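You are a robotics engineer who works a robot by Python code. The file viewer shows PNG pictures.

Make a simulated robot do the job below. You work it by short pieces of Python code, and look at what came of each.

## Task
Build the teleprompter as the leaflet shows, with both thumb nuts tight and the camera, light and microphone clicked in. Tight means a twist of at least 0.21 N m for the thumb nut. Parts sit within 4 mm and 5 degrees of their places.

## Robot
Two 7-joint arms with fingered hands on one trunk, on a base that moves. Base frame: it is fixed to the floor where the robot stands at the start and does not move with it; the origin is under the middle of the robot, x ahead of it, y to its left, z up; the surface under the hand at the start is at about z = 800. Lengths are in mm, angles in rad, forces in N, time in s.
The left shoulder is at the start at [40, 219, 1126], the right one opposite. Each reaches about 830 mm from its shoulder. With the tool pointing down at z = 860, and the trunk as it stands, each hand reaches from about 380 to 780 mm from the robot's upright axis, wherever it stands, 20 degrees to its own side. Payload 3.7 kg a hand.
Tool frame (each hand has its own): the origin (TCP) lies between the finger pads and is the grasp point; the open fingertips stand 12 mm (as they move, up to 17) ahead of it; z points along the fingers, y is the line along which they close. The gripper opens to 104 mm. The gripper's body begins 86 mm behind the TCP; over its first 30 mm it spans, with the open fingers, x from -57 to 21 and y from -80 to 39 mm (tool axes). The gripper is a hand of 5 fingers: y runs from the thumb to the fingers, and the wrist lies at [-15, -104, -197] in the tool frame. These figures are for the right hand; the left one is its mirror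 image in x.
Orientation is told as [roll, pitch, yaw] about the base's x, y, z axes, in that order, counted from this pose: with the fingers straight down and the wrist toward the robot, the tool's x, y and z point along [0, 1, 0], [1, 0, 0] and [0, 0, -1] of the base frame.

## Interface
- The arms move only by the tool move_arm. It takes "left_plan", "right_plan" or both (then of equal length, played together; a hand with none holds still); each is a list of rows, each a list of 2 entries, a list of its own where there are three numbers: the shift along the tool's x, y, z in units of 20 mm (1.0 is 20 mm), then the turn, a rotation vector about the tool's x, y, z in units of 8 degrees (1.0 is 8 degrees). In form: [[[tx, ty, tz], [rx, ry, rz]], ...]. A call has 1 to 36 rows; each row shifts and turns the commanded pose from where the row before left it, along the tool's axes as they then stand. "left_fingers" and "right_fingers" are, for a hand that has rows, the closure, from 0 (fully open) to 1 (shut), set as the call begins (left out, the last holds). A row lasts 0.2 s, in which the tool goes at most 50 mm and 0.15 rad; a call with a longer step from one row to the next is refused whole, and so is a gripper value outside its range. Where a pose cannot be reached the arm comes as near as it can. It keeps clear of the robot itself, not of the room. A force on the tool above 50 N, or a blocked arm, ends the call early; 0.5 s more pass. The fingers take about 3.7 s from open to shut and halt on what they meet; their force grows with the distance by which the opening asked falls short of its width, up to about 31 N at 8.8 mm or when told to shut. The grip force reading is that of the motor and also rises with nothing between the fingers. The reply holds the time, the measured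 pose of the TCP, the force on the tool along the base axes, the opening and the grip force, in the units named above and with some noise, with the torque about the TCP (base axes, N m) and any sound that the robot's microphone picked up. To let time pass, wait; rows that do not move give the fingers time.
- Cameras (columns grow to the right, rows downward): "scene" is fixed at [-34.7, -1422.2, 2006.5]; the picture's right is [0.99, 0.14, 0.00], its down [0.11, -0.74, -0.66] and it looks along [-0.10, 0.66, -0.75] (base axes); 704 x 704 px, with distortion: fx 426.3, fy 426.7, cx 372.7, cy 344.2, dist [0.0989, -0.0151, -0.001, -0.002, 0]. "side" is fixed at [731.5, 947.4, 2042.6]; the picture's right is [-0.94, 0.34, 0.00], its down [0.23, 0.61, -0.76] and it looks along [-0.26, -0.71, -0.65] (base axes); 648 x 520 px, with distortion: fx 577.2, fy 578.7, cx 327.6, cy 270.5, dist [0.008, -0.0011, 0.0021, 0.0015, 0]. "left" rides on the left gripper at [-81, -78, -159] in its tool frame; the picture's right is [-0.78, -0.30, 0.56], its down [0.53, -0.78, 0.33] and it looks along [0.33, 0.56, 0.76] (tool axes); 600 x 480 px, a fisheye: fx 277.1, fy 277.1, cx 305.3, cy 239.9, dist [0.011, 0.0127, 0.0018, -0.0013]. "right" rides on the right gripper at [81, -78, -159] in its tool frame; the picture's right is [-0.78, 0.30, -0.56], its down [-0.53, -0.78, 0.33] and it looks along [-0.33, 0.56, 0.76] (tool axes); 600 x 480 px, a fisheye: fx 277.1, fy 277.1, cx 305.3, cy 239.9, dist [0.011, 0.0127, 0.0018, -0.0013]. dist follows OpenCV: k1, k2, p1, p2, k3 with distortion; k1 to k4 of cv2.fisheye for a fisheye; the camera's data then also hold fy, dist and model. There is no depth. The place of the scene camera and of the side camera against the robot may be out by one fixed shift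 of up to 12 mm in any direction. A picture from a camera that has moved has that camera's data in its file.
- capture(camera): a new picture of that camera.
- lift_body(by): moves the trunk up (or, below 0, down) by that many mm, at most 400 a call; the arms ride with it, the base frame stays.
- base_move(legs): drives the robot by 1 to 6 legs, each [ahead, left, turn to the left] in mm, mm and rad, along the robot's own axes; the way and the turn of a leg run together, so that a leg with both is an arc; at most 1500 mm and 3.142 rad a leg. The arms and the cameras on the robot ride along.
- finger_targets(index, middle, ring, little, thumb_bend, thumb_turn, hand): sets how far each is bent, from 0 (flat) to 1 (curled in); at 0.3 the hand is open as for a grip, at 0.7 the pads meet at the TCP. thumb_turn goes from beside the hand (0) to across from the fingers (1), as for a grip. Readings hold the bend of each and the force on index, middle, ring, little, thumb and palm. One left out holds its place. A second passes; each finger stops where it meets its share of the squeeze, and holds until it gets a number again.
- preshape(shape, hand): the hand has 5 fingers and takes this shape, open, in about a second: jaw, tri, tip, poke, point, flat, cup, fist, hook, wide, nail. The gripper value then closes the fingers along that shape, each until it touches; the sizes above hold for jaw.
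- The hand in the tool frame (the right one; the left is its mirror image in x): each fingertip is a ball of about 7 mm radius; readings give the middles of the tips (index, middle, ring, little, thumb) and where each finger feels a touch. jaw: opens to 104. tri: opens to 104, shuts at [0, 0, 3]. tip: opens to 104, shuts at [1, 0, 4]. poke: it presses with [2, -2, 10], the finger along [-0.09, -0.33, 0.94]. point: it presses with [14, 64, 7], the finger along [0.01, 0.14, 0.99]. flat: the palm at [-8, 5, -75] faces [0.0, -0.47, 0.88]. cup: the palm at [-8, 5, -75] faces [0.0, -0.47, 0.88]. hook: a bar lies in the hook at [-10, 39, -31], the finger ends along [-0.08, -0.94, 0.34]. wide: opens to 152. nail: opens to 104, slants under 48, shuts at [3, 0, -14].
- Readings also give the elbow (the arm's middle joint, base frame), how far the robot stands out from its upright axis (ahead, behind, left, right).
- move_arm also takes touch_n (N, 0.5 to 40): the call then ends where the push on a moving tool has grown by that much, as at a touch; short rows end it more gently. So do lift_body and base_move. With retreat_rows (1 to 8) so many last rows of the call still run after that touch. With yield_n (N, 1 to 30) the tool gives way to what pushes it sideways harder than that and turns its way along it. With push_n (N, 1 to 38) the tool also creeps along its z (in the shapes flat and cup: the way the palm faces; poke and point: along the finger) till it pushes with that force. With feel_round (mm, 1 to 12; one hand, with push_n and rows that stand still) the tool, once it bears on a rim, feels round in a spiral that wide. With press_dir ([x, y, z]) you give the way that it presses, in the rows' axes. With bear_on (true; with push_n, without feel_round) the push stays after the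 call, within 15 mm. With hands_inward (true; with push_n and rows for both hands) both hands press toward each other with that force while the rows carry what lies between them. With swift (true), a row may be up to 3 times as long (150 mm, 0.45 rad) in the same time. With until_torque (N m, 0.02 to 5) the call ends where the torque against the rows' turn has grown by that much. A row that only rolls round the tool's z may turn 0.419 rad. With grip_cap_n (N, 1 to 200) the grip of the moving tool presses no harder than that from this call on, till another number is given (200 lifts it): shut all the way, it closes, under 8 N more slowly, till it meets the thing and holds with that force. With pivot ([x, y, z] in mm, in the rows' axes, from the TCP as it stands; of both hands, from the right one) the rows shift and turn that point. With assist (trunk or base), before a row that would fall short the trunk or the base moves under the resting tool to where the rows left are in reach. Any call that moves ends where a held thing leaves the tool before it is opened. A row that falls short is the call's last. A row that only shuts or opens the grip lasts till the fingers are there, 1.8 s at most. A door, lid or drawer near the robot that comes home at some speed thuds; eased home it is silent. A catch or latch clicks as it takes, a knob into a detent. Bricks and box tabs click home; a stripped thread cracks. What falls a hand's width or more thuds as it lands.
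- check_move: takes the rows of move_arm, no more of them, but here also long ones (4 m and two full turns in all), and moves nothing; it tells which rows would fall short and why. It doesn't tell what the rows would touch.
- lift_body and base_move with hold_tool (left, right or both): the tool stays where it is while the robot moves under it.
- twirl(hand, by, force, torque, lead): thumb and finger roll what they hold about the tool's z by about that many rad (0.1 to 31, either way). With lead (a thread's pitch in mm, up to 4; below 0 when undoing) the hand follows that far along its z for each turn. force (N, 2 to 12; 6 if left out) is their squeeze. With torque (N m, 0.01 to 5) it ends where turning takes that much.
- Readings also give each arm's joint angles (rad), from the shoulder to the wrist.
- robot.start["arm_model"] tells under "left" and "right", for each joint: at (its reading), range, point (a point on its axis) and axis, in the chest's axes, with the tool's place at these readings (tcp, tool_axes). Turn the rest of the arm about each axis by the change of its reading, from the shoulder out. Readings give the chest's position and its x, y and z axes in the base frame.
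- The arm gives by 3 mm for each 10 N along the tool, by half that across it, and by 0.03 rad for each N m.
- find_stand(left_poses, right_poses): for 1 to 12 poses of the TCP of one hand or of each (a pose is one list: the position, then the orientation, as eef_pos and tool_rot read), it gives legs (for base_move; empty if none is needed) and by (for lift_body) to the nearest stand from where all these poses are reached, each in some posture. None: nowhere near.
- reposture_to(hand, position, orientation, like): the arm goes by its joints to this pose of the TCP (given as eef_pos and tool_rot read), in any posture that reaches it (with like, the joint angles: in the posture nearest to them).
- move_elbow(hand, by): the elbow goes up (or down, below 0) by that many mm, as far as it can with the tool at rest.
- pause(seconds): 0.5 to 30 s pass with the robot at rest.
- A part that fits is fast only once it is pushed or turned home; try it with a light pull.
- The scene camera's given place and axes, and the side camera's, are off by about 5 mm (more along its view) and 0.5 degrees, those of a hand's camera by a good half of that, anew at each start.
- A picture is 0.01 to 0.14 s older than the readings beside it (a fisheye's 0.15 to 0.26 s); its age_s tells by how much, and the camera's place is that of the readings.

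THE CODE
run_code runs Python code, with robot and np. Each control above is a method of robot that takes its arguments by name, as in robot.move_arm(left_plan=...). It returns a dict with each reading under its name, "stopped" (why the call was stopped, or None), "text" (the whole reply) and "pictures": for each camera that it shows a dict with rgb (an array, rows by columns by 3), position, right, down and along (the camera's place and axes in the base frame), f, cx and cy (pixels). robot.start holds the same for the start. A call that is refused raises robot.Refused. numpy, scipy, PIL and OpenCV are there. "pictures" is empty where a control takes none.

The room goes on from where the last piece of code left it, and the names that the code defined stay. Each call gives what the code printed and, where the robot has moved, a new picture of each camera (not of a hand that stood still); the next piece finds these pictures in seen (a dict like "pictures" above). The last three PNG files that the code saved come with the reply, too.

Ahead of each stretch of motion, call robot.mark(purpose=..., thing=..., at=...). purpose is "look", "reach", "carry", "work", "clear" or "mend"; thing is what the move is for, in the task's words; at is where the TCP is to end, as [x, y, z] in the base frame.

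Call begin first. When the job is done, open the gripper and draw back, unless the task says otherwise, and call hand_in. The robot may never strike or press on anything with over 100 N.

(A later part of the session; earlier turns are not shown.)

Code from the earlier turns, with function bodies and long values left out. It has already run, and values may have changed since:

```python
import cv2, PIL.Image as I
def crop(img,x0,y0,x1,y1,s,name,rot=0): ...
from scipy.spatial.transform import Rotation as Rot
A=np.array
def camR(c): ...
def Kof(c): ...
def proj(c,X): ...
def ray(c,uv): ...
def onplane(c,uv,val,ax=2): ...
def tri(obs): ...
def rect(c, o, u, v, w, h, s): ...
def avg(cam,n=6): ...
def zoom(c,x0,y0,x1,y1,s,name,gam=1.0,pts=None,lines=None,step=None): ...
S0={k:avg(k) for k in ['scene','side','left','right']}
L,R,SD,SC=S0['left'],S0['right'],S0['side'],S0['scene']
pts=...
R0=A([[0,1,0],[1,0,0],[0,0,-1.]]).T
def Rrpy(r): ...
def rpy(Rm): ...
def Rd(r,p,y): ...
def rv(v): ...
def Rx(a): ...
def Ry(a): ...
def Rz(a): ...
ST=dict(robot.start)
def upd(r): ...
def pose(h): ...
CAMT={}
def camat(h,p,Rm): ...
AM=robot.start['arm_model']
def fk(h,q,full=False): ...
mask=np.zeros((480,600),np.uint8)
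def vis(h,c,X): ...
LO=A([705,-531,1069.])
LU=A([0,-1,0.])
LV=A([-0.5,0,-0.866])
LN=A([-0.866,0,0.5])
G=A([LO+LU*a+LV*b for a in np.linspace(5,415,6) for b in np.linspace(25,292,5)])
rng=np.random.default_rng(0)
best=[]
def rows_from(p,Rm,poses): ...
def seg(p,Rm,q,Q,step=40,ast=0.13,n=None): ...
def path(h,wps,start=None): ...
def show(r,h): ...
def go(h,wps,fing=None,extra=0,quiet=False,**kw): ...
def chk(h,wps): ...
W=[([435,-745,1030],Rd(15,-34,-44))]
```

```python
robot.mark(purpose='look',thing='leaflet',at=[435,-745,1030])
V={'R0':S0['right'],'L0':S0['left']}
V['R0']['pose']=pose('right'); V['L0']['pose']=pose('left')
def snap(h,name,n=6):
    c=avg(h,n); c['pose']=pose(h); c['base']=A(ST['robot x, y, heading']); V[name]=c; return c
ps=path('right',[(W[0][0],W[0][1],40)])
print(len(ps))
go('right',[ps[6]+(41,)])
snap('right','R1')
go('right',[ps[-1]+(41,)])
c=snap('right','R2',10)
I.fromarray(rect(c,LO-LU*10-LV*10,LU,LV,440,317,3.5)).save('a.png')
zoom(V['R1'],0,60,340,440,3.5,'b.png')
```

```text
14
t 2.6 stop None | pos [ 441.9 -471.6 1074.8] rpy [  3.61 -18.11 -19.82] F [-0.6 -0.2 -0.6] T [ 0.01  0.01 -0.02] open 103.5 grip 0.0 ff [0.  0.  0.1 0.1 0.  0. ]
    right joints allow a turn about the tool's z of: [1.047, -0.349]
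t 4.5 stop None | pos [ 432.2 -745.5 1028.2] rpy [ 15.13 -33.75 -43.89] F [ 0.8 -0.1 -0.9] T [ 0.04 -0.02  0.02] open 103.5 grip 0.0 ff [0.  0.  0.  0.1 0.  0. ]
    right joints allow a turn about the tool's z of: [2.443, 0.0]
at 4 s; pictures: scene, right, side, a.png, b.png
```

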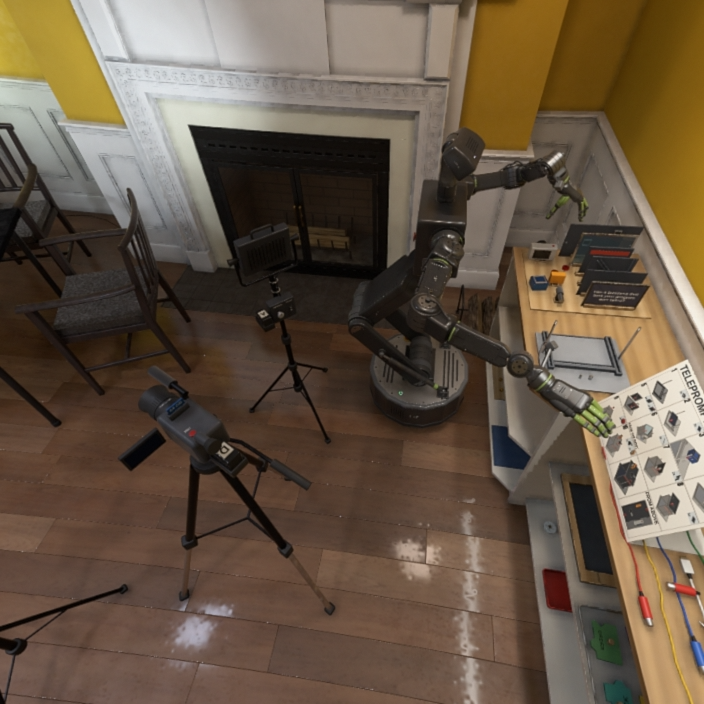

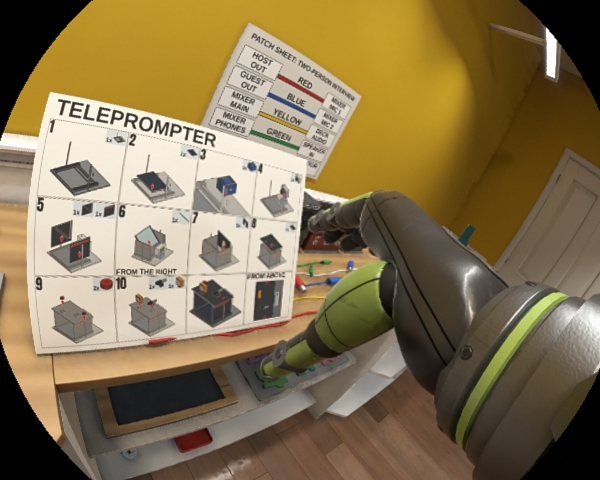

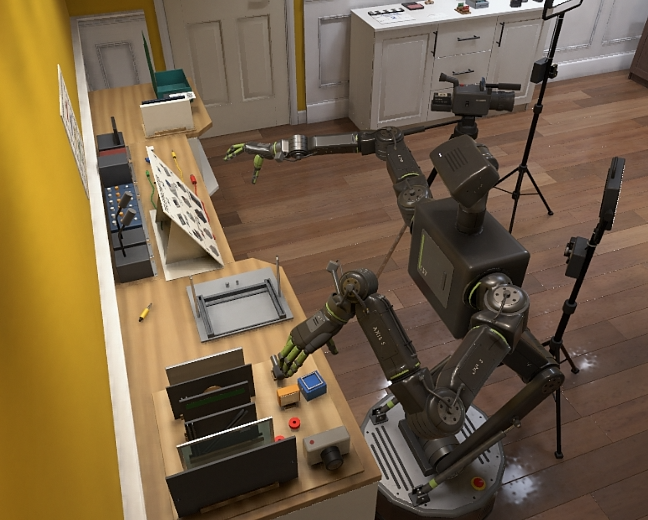

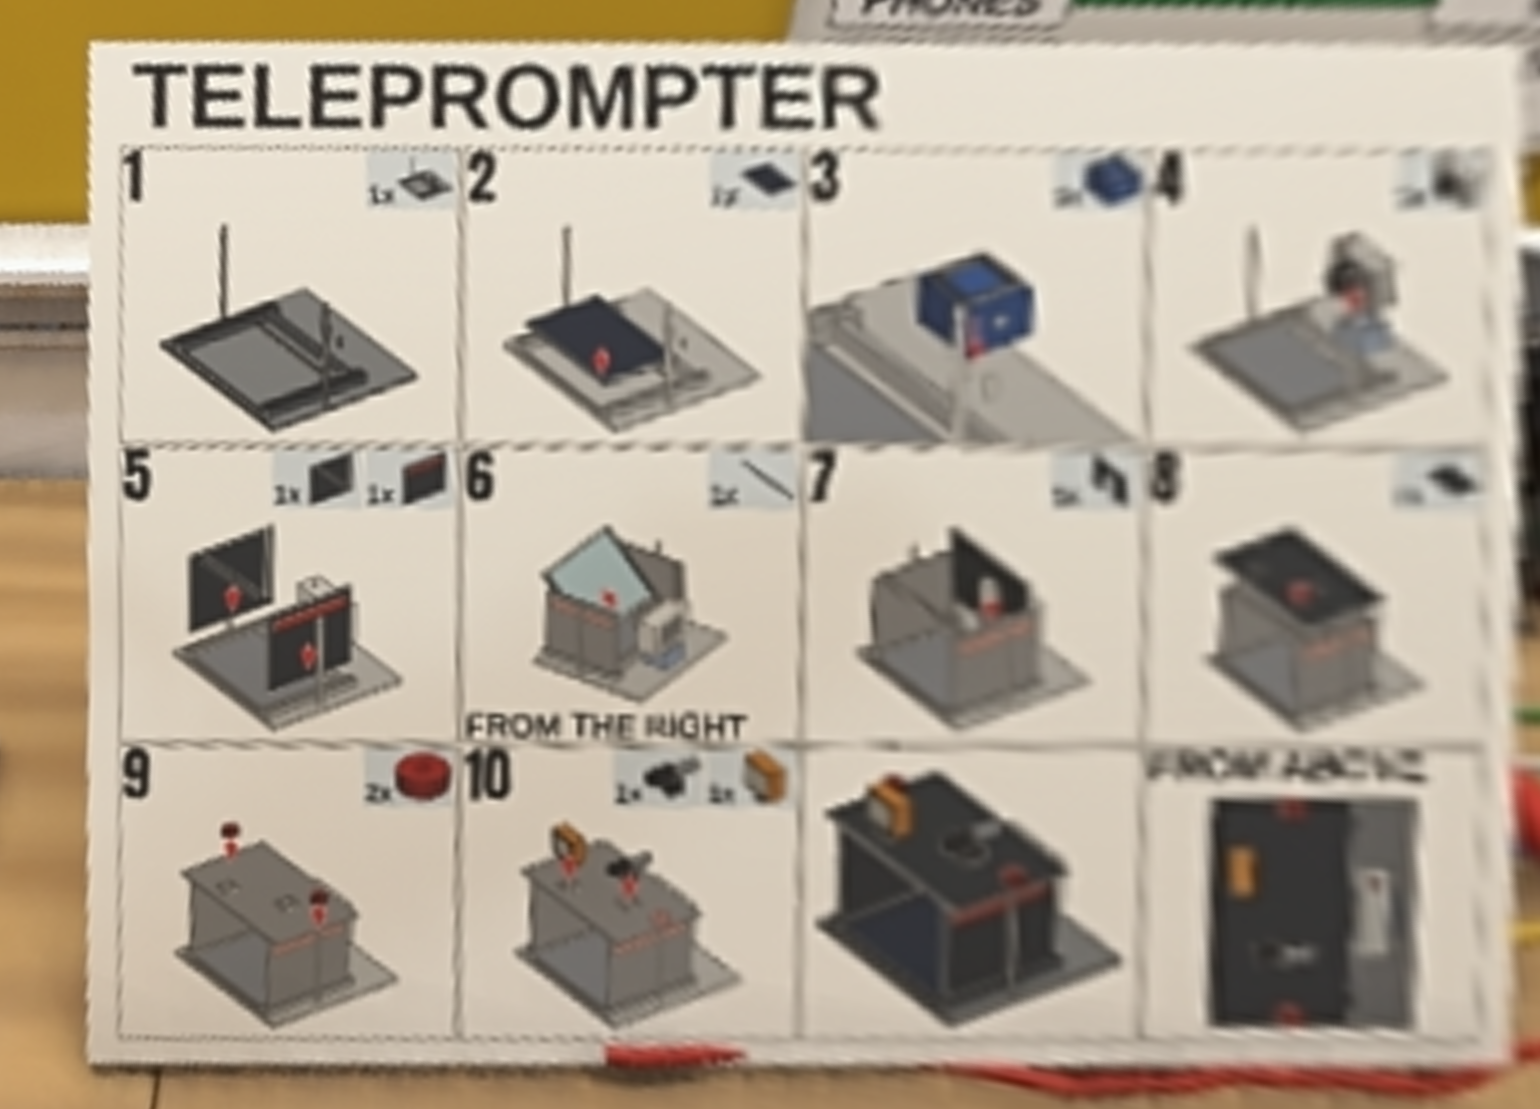

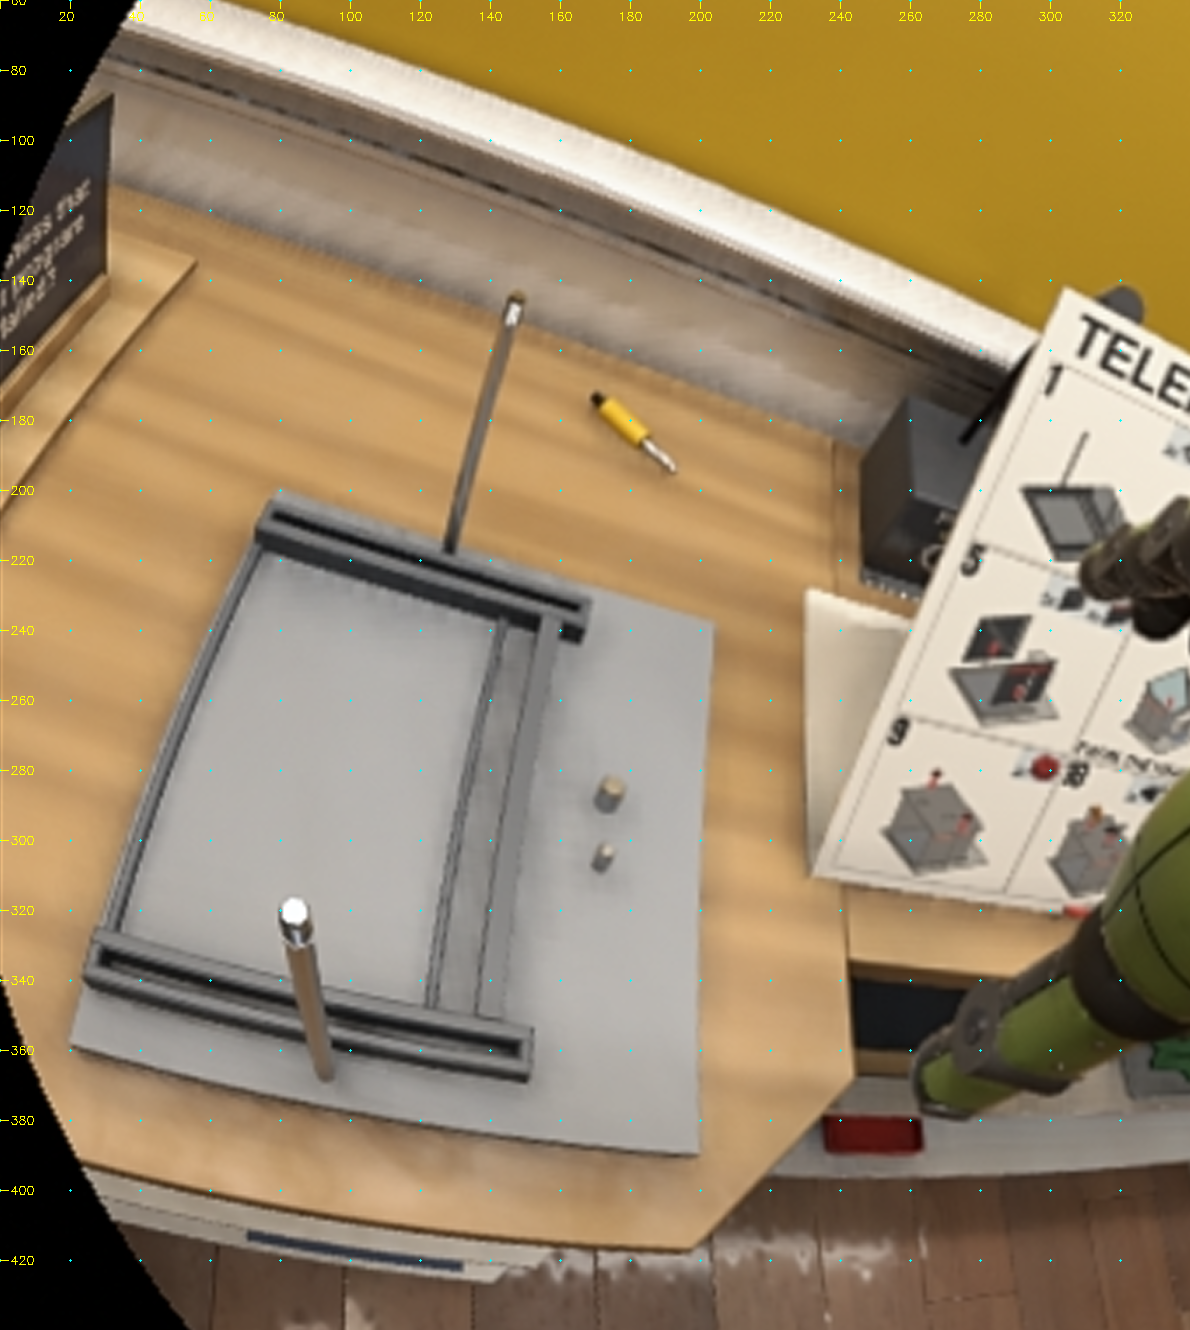

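```python
c=snap('right','R2',24)
def sharpen(im,sg,a): 
    f=im.astype(float); return np.clip(f+a*(f-cv2.GaussianBlur(f,(0,0),sg)),0,255).astype(np.uint8)
def cell(c,i,j,s=7,g=0.8):
    o=LO+LU*(-10+(120+i*341)/3.5)+LV*(-10+(148+j*297)/3.5)
    im=rect(c,o,LU,LV,100,87,s); return (255*(sharpen(im,s*1.2,0.7)/255.)**g).astype(np.uint8)
I.fromarray(np.vstack([np.hstack([cell(c,0,0),cell(c,1,0)]),np.hstack([cell(c,2,0),cell(c,3,0)])])).save('a.png')
I.fromarray(np.vstack([np.hstack([cell(c,0,1),cell(c,1,1)]),np.hstack([cell(c,2,1),cell(c,3,1)])])).save('b.png')
I.fromarray(np.vstack([np.hstack([cell(c,0,2),cell(c,1,2)]),np.hstack([cell(c,2,2),cell(c,3,2)])])).save('c.png')
```

```text
at 4 s; pictures: a.png, b.png, c.png
```

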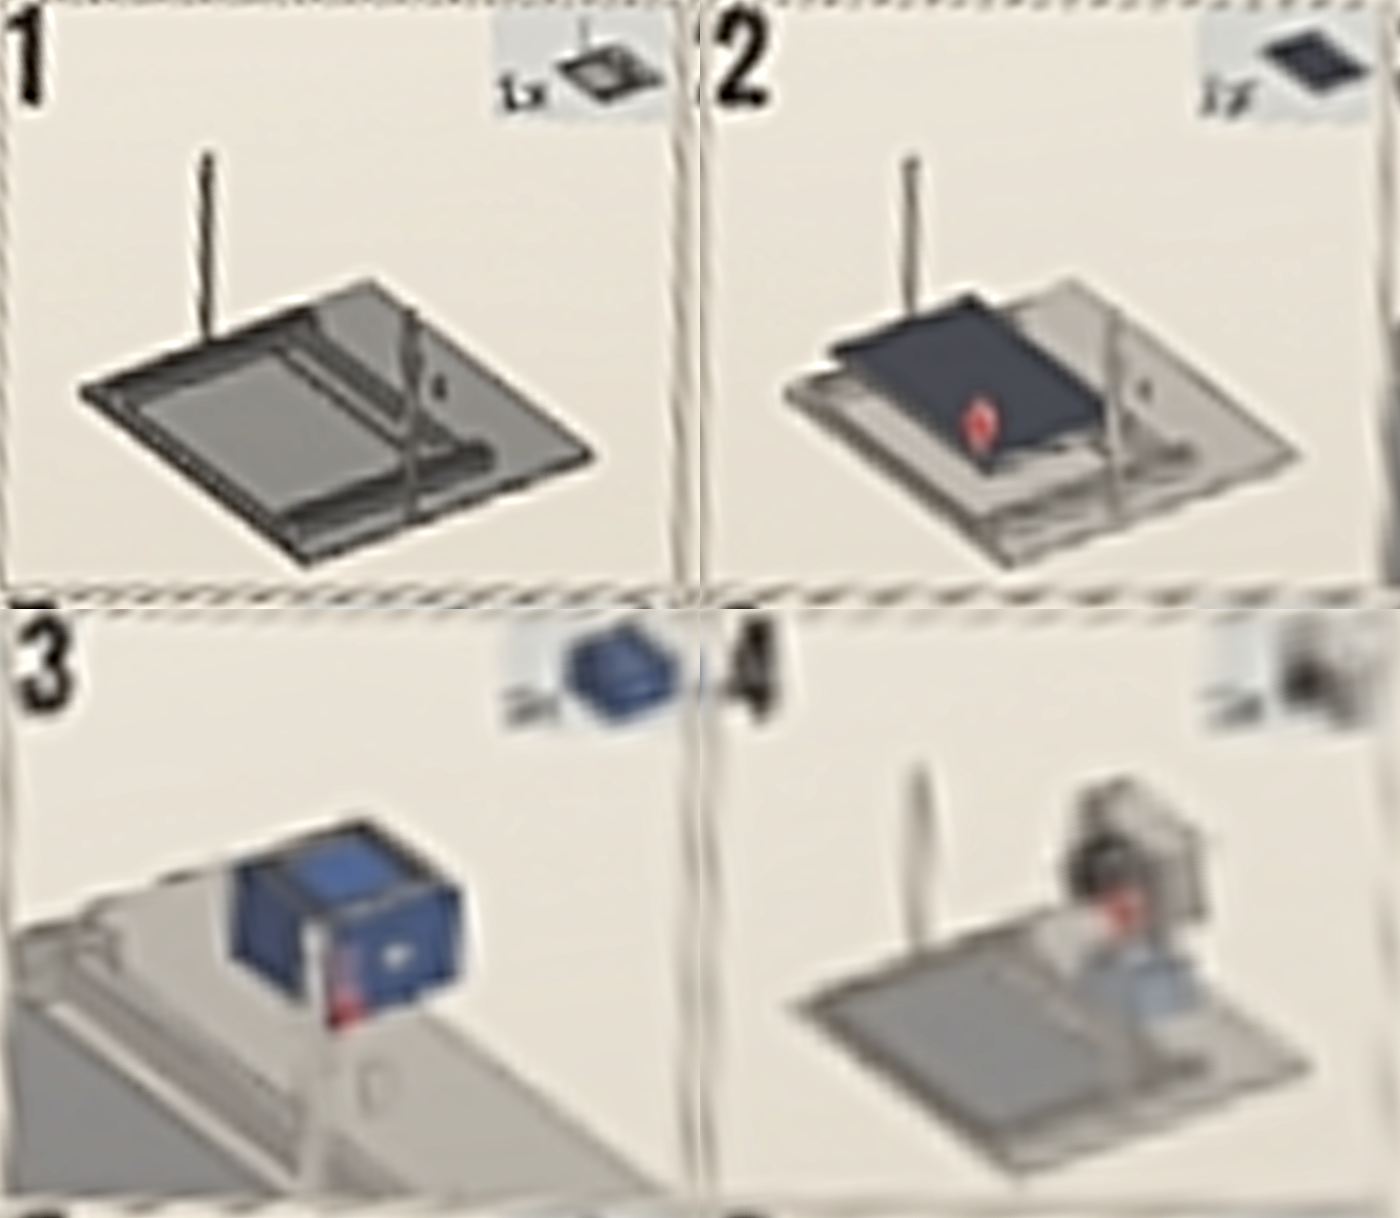

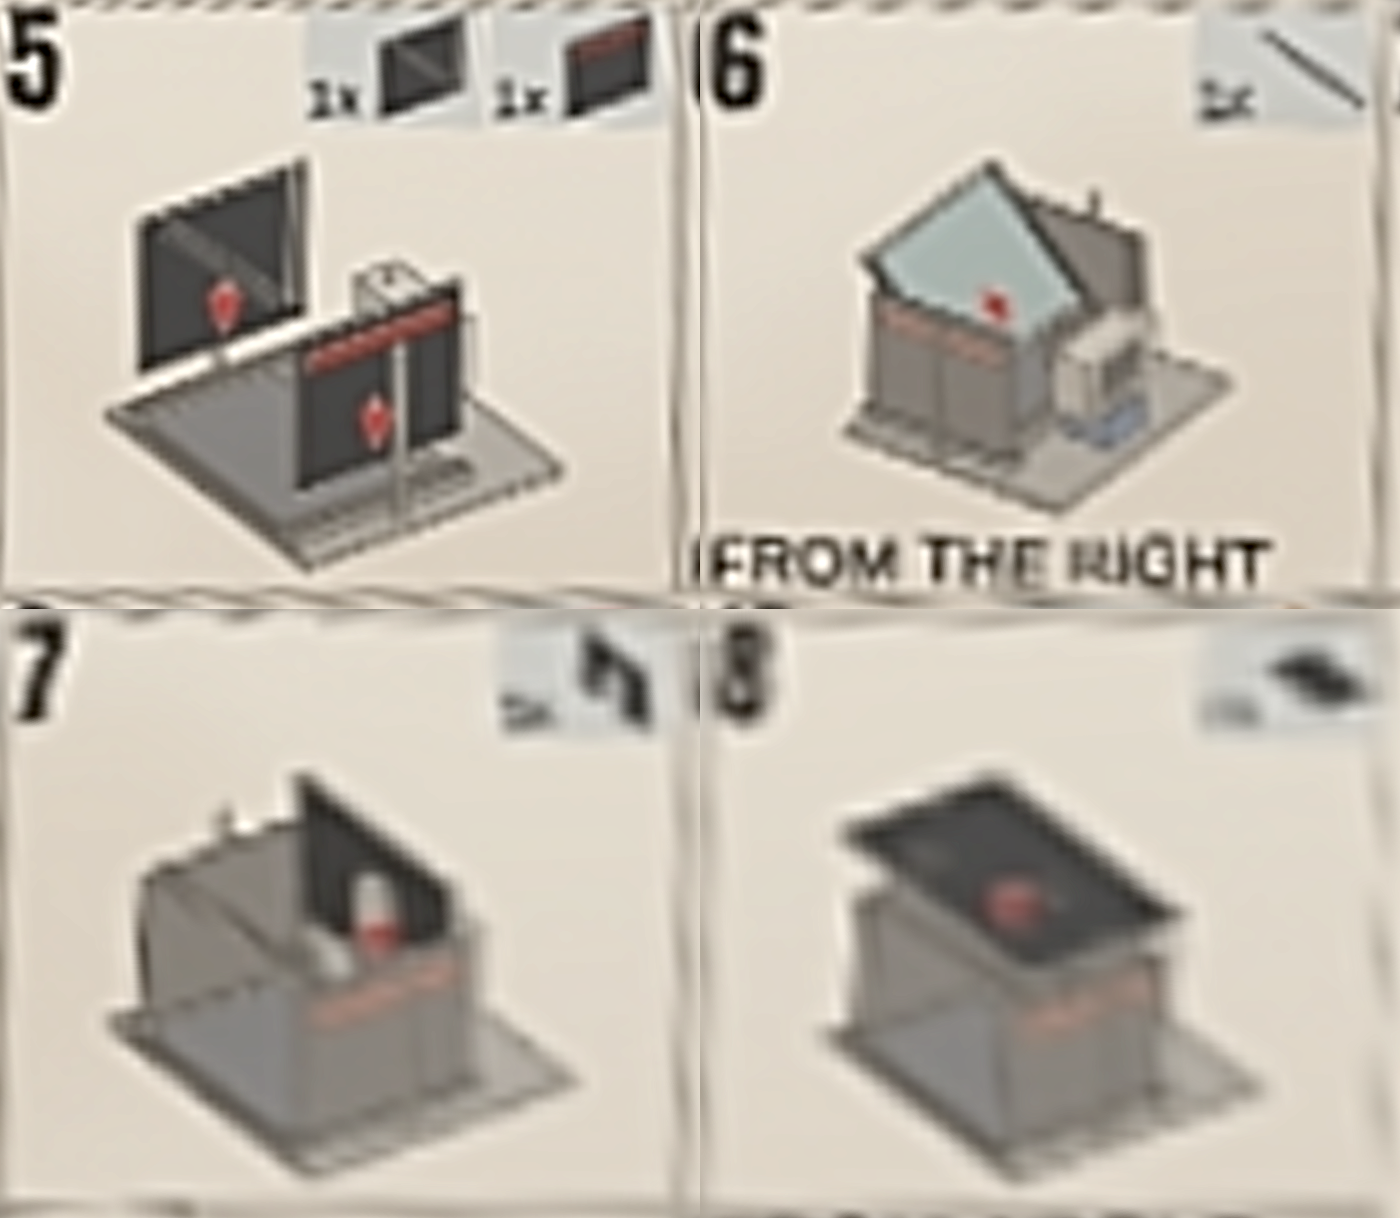

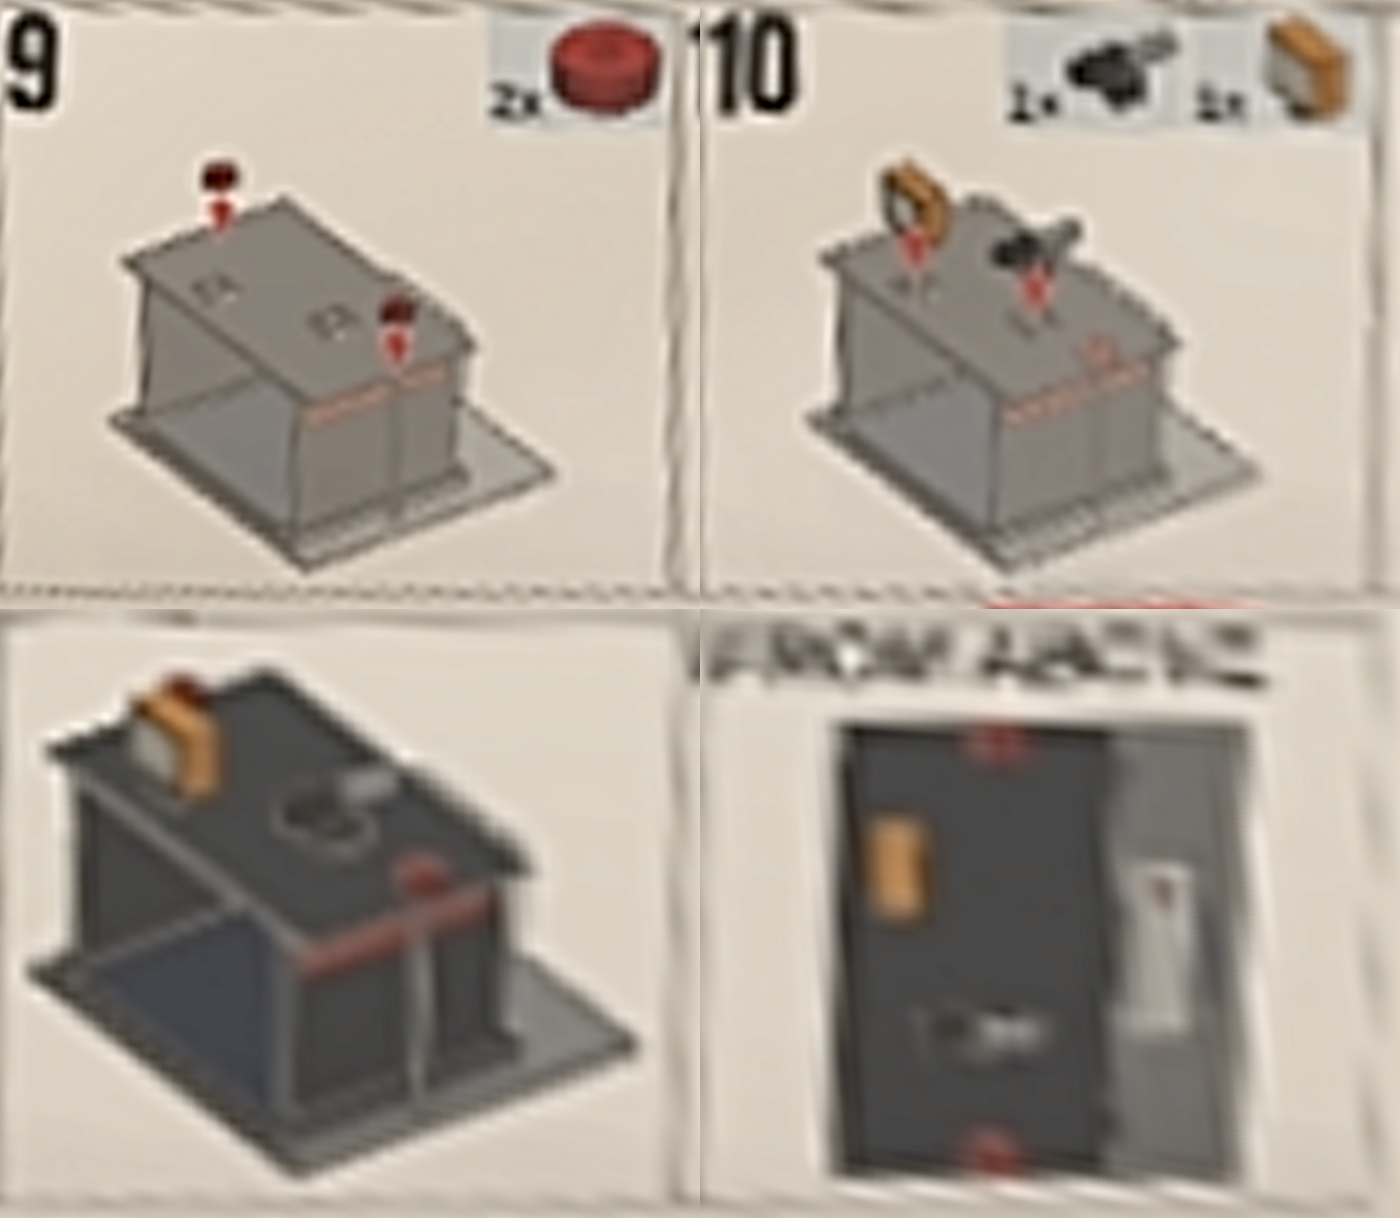

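```python
for k in ['R0','R1','R2']:
    c=V[k]; p,Rm=c['pose']; print(k,Rm.T@(c['position']-p),np.degrees(Rot.from_matrix(CAMT['right'][1].T@Rm.T@camR(c)).as_rotvec()))
print(ST['text'])
V['SC0']=S0['scene'];V['SD0']=S0['side']
V['SC1']=avg('scene',12);V['SD1']=avg('side',12); snap('left','L0',16)
zoom(V['R1'],10,190,220,400,6.5,'a.png',0.8)
zoom(V['SC1'],515,215,660,330,9,'b.png',0.6)
zoom(V['SD1'],150,335,370,520,6,'c.png',0.55)
```

```text
R0 [  81.16  -79.8  -160.12] [-0. -0. -0.]
R1 [  81.58  -80.88 -158.71] [ 0.09  0.14 -0.02]
R2 [  81.21  -78.51 -158.83] [0.02 0.02 0.04]
t: 4.5
left_eef_pos: [485.5, 149.0, 1066.4]
left_tool_rot: [0.002, 0.0, 0.0]
left_contact_force: [0.2, -0.9, 0.2]
left_ft_torque: [0.04, 0.0, -0.01]
left_opening: 103.8
left_grip_force: 0.1
left_shape: jaw
left_bend: [0.3, 0.3, 0.3, 0.3, 0.3, 0.97]
left_finger forces: [0.0, 0.0, 0.0, 0.0, 0.0, 0.0]
left_fingertips: [[-6.0, 58.0, 3.4], [10.6, 59.2, 3.8], [27.8, 60.1, 0.2], [42.4, 57.3, -19.0], [0.1, -59.1, 2.0]]
left_joint angles: [1.405, 0.625, -0.866, 1.965, 1.016, -1.918, 1.007]
left_elbow: [304.9, 392.5, 1097.8]
right_eef_pos: [432.2, -745.5, 1028.2]
right_tool_rot: [0.264, -0.589, -0.766]
right_contact_force: [0.8, -0.1, -0.9]
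right_ft_torque: [0.04, -0.02, 0.02]
right_opening: 103.5
right_grip_force: 0.0
right_shape: jaw
right_bend: [0.3, 0.3, 0.3, 0.3, 0.3, 0.97]
right_finger forces: [0.0, 0.0, 0.0, 0.1, 0.0, 0.0]
right_fingertips: [[5.8, 58.2, 3.3], [-10.6, 58.8, 4.3], [-28.5, 58.6, -0.6], [-42.6, 56.9, -19.2], [-0.7, -58.9, 2.2]]
right_joint angles: [1.18, 1.824, -1.304, 1.433, -2.084, 0.264, -2.255]
right_elbow: [-11.3, -532.3, 1152.2]
right joints allow a turn about the tool's z of: [2.443, 0.0]
trunk travel left (down, up): [-363.0, 108.0]
robot x, y, heading: [0.6, 2.0, 0.005]
stands out: [563.0, 367.0, 466.0, 820.0]
chest position: [1.8, -2.3, 1126.2]
chest axes: [[1.0, 0.0, -0.0011], [0.0, 1.0, 0.0022], [0.0011, -0.0022, 1.0]]
at 4 s; pictures: a.png, b.png, c.png
```

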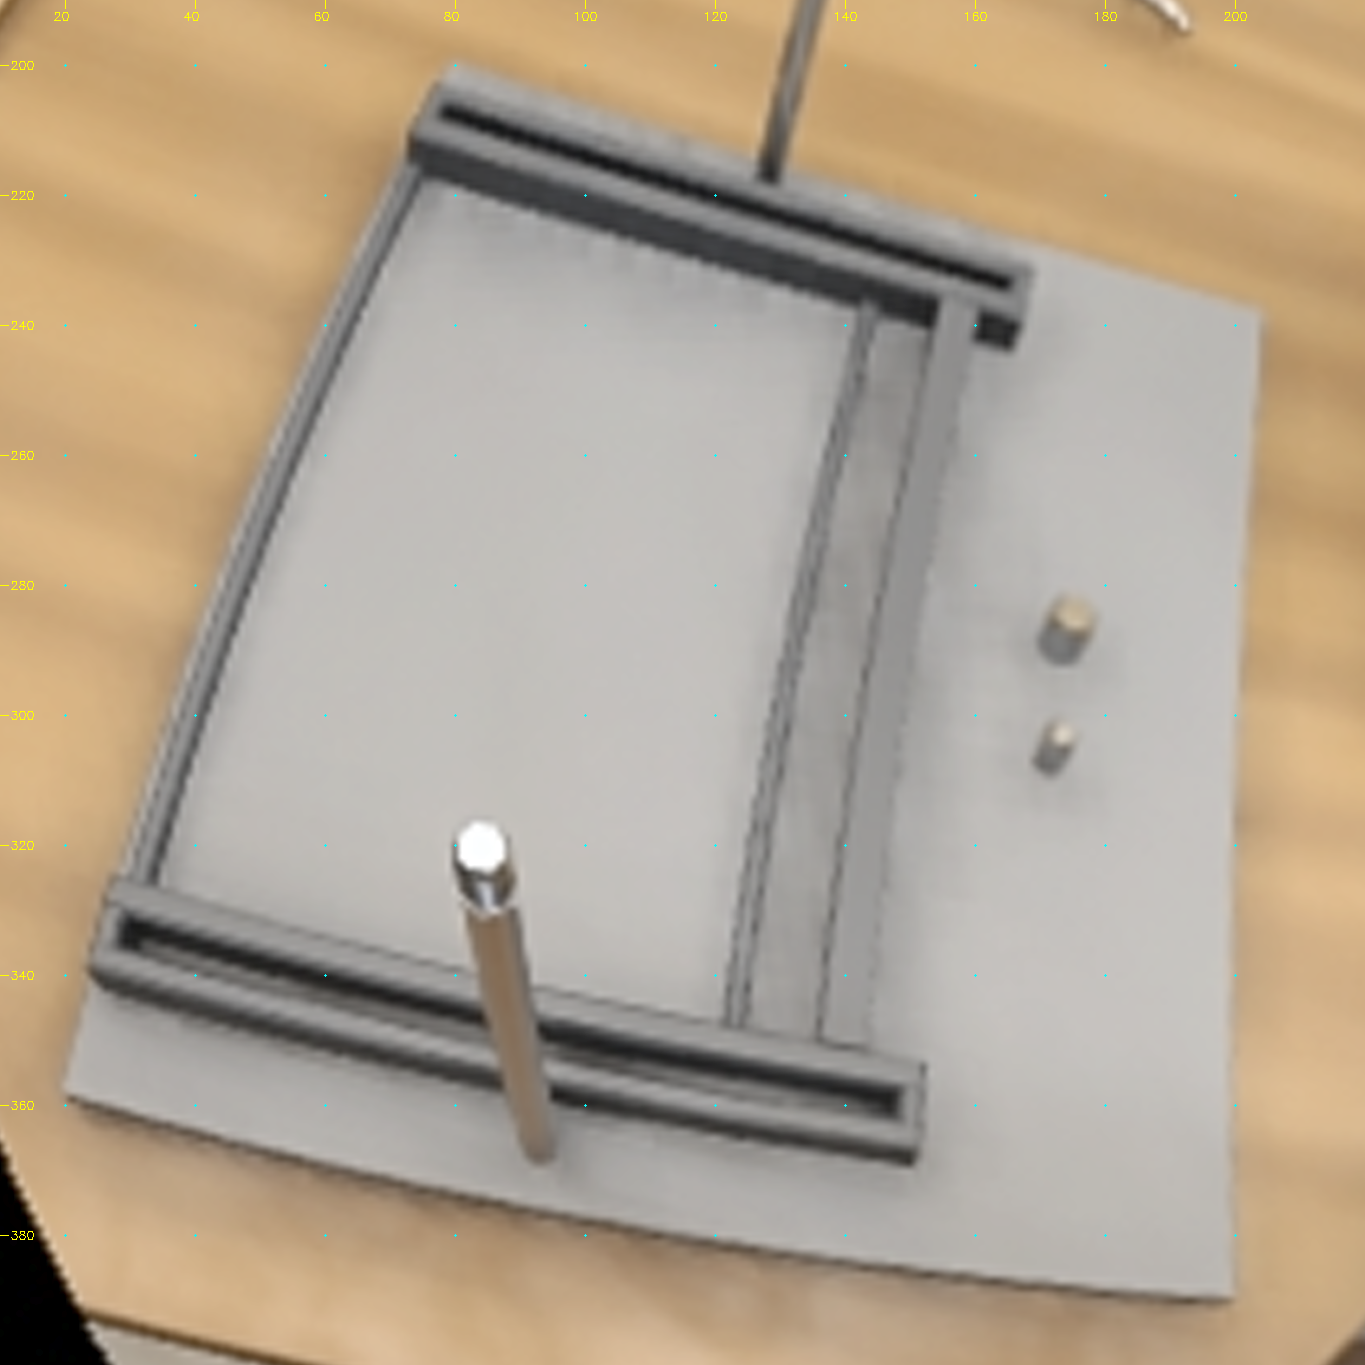

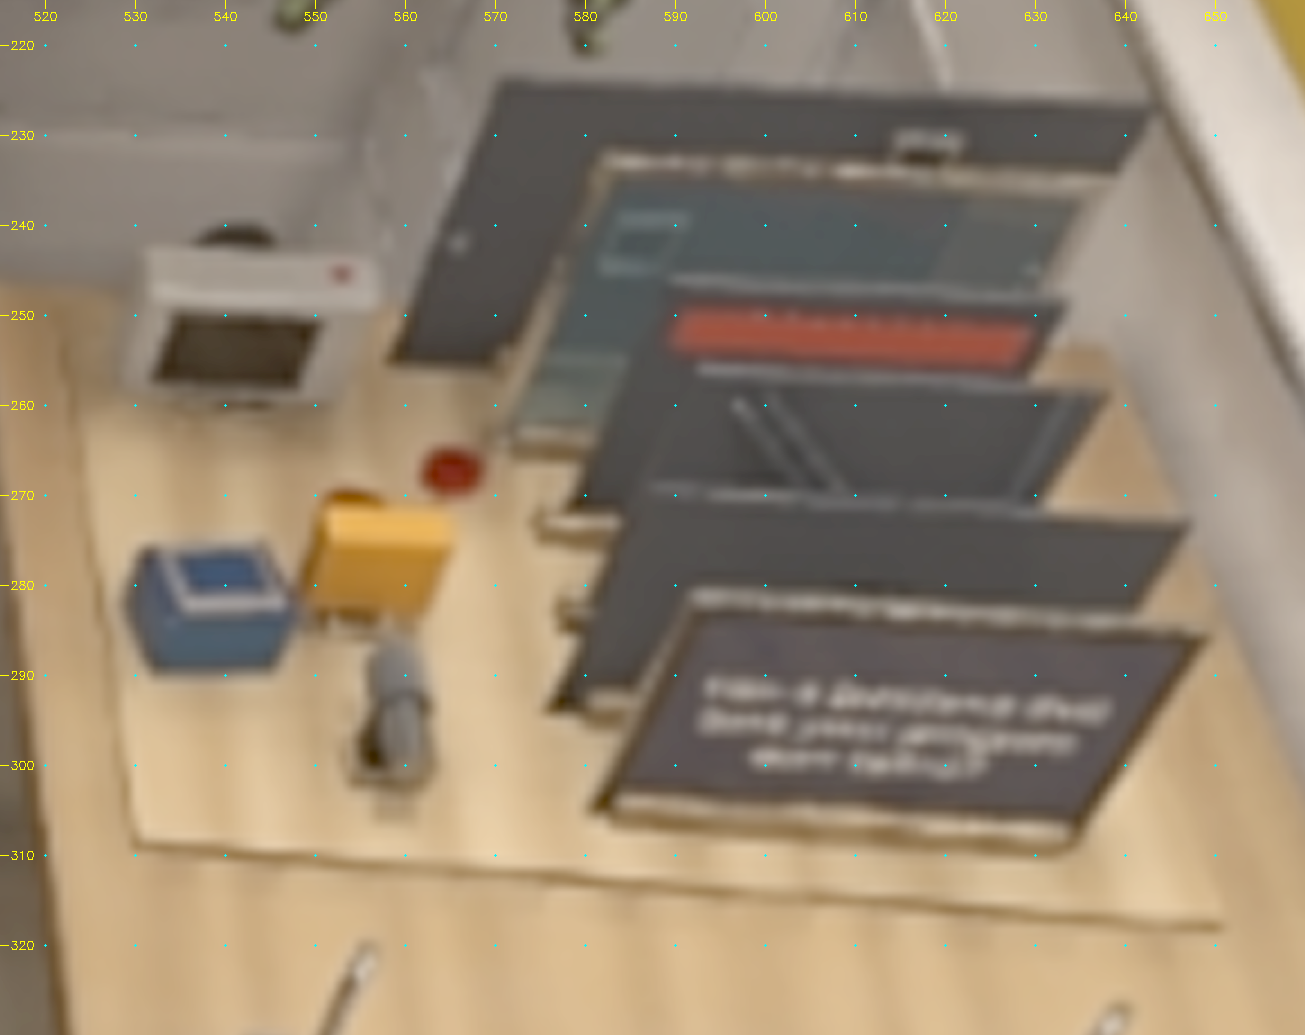

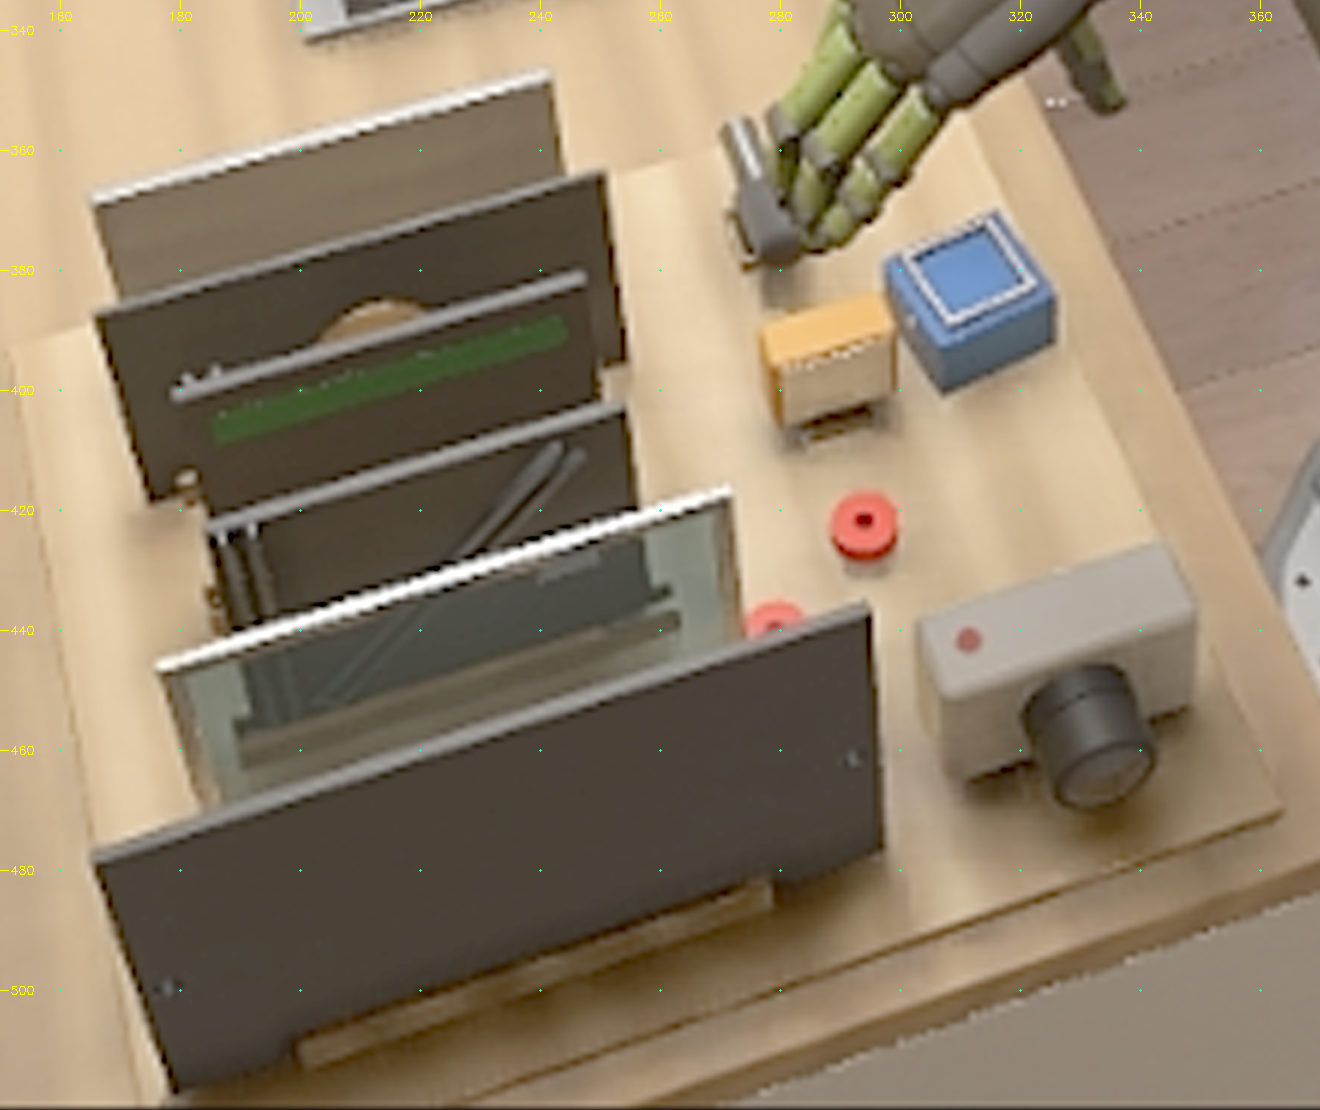

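```python
for i in range(4):
    r=robot.capture(camera='right'); c=r['pictures']['right']; print(list(r.keys()),c['position'],c['along']*100)
print(seen['right']['position'], V['R2']['position'])
print(S0['left']['position'],V['L0']['position'],robot.start['pictures']['left']['position'])
V['L1']=V['L0']; V['L0']=S0['left']
zoom(V['R0'],190,210,360,410,7,'a.png',0.8)
zoom(V['SC1'],525,310,645,420,10,'b.png',0.8)
zoom(V['L1'],440,10,600,290,5,'c.png',0.8)
```

```text
['stopped', 'text', 'taken', 'pictures'] [ 340.9 -606.4 1129.7] [ 57.68 -72.55 -37.55]
['stopped', 'text', 'taken', 'pictures'] [ 340.9 -606.4 1129.7] [ 57.68 -72.55 -37.55]
['stopped', 'text', 'taken', 'pictures'] [ 340.9 -606.4 1129.7] [ 57.68 -72.55 -37.55]
['stopped', 'text', 'taken', 'pictures'] [ 340.9 -606.4 1129.7] [ 57.68 -72.55 -37.55]
[ 340.9 -606.4 1129.7] [ 340.9 -606.4 1129.7]
[ 408.9   68.7 1225.4] [ 408.1   68.  1225.1] [ 408.9   68.7 1225.4]
at 4 s; pictures: a.png, b.png, c.png
```

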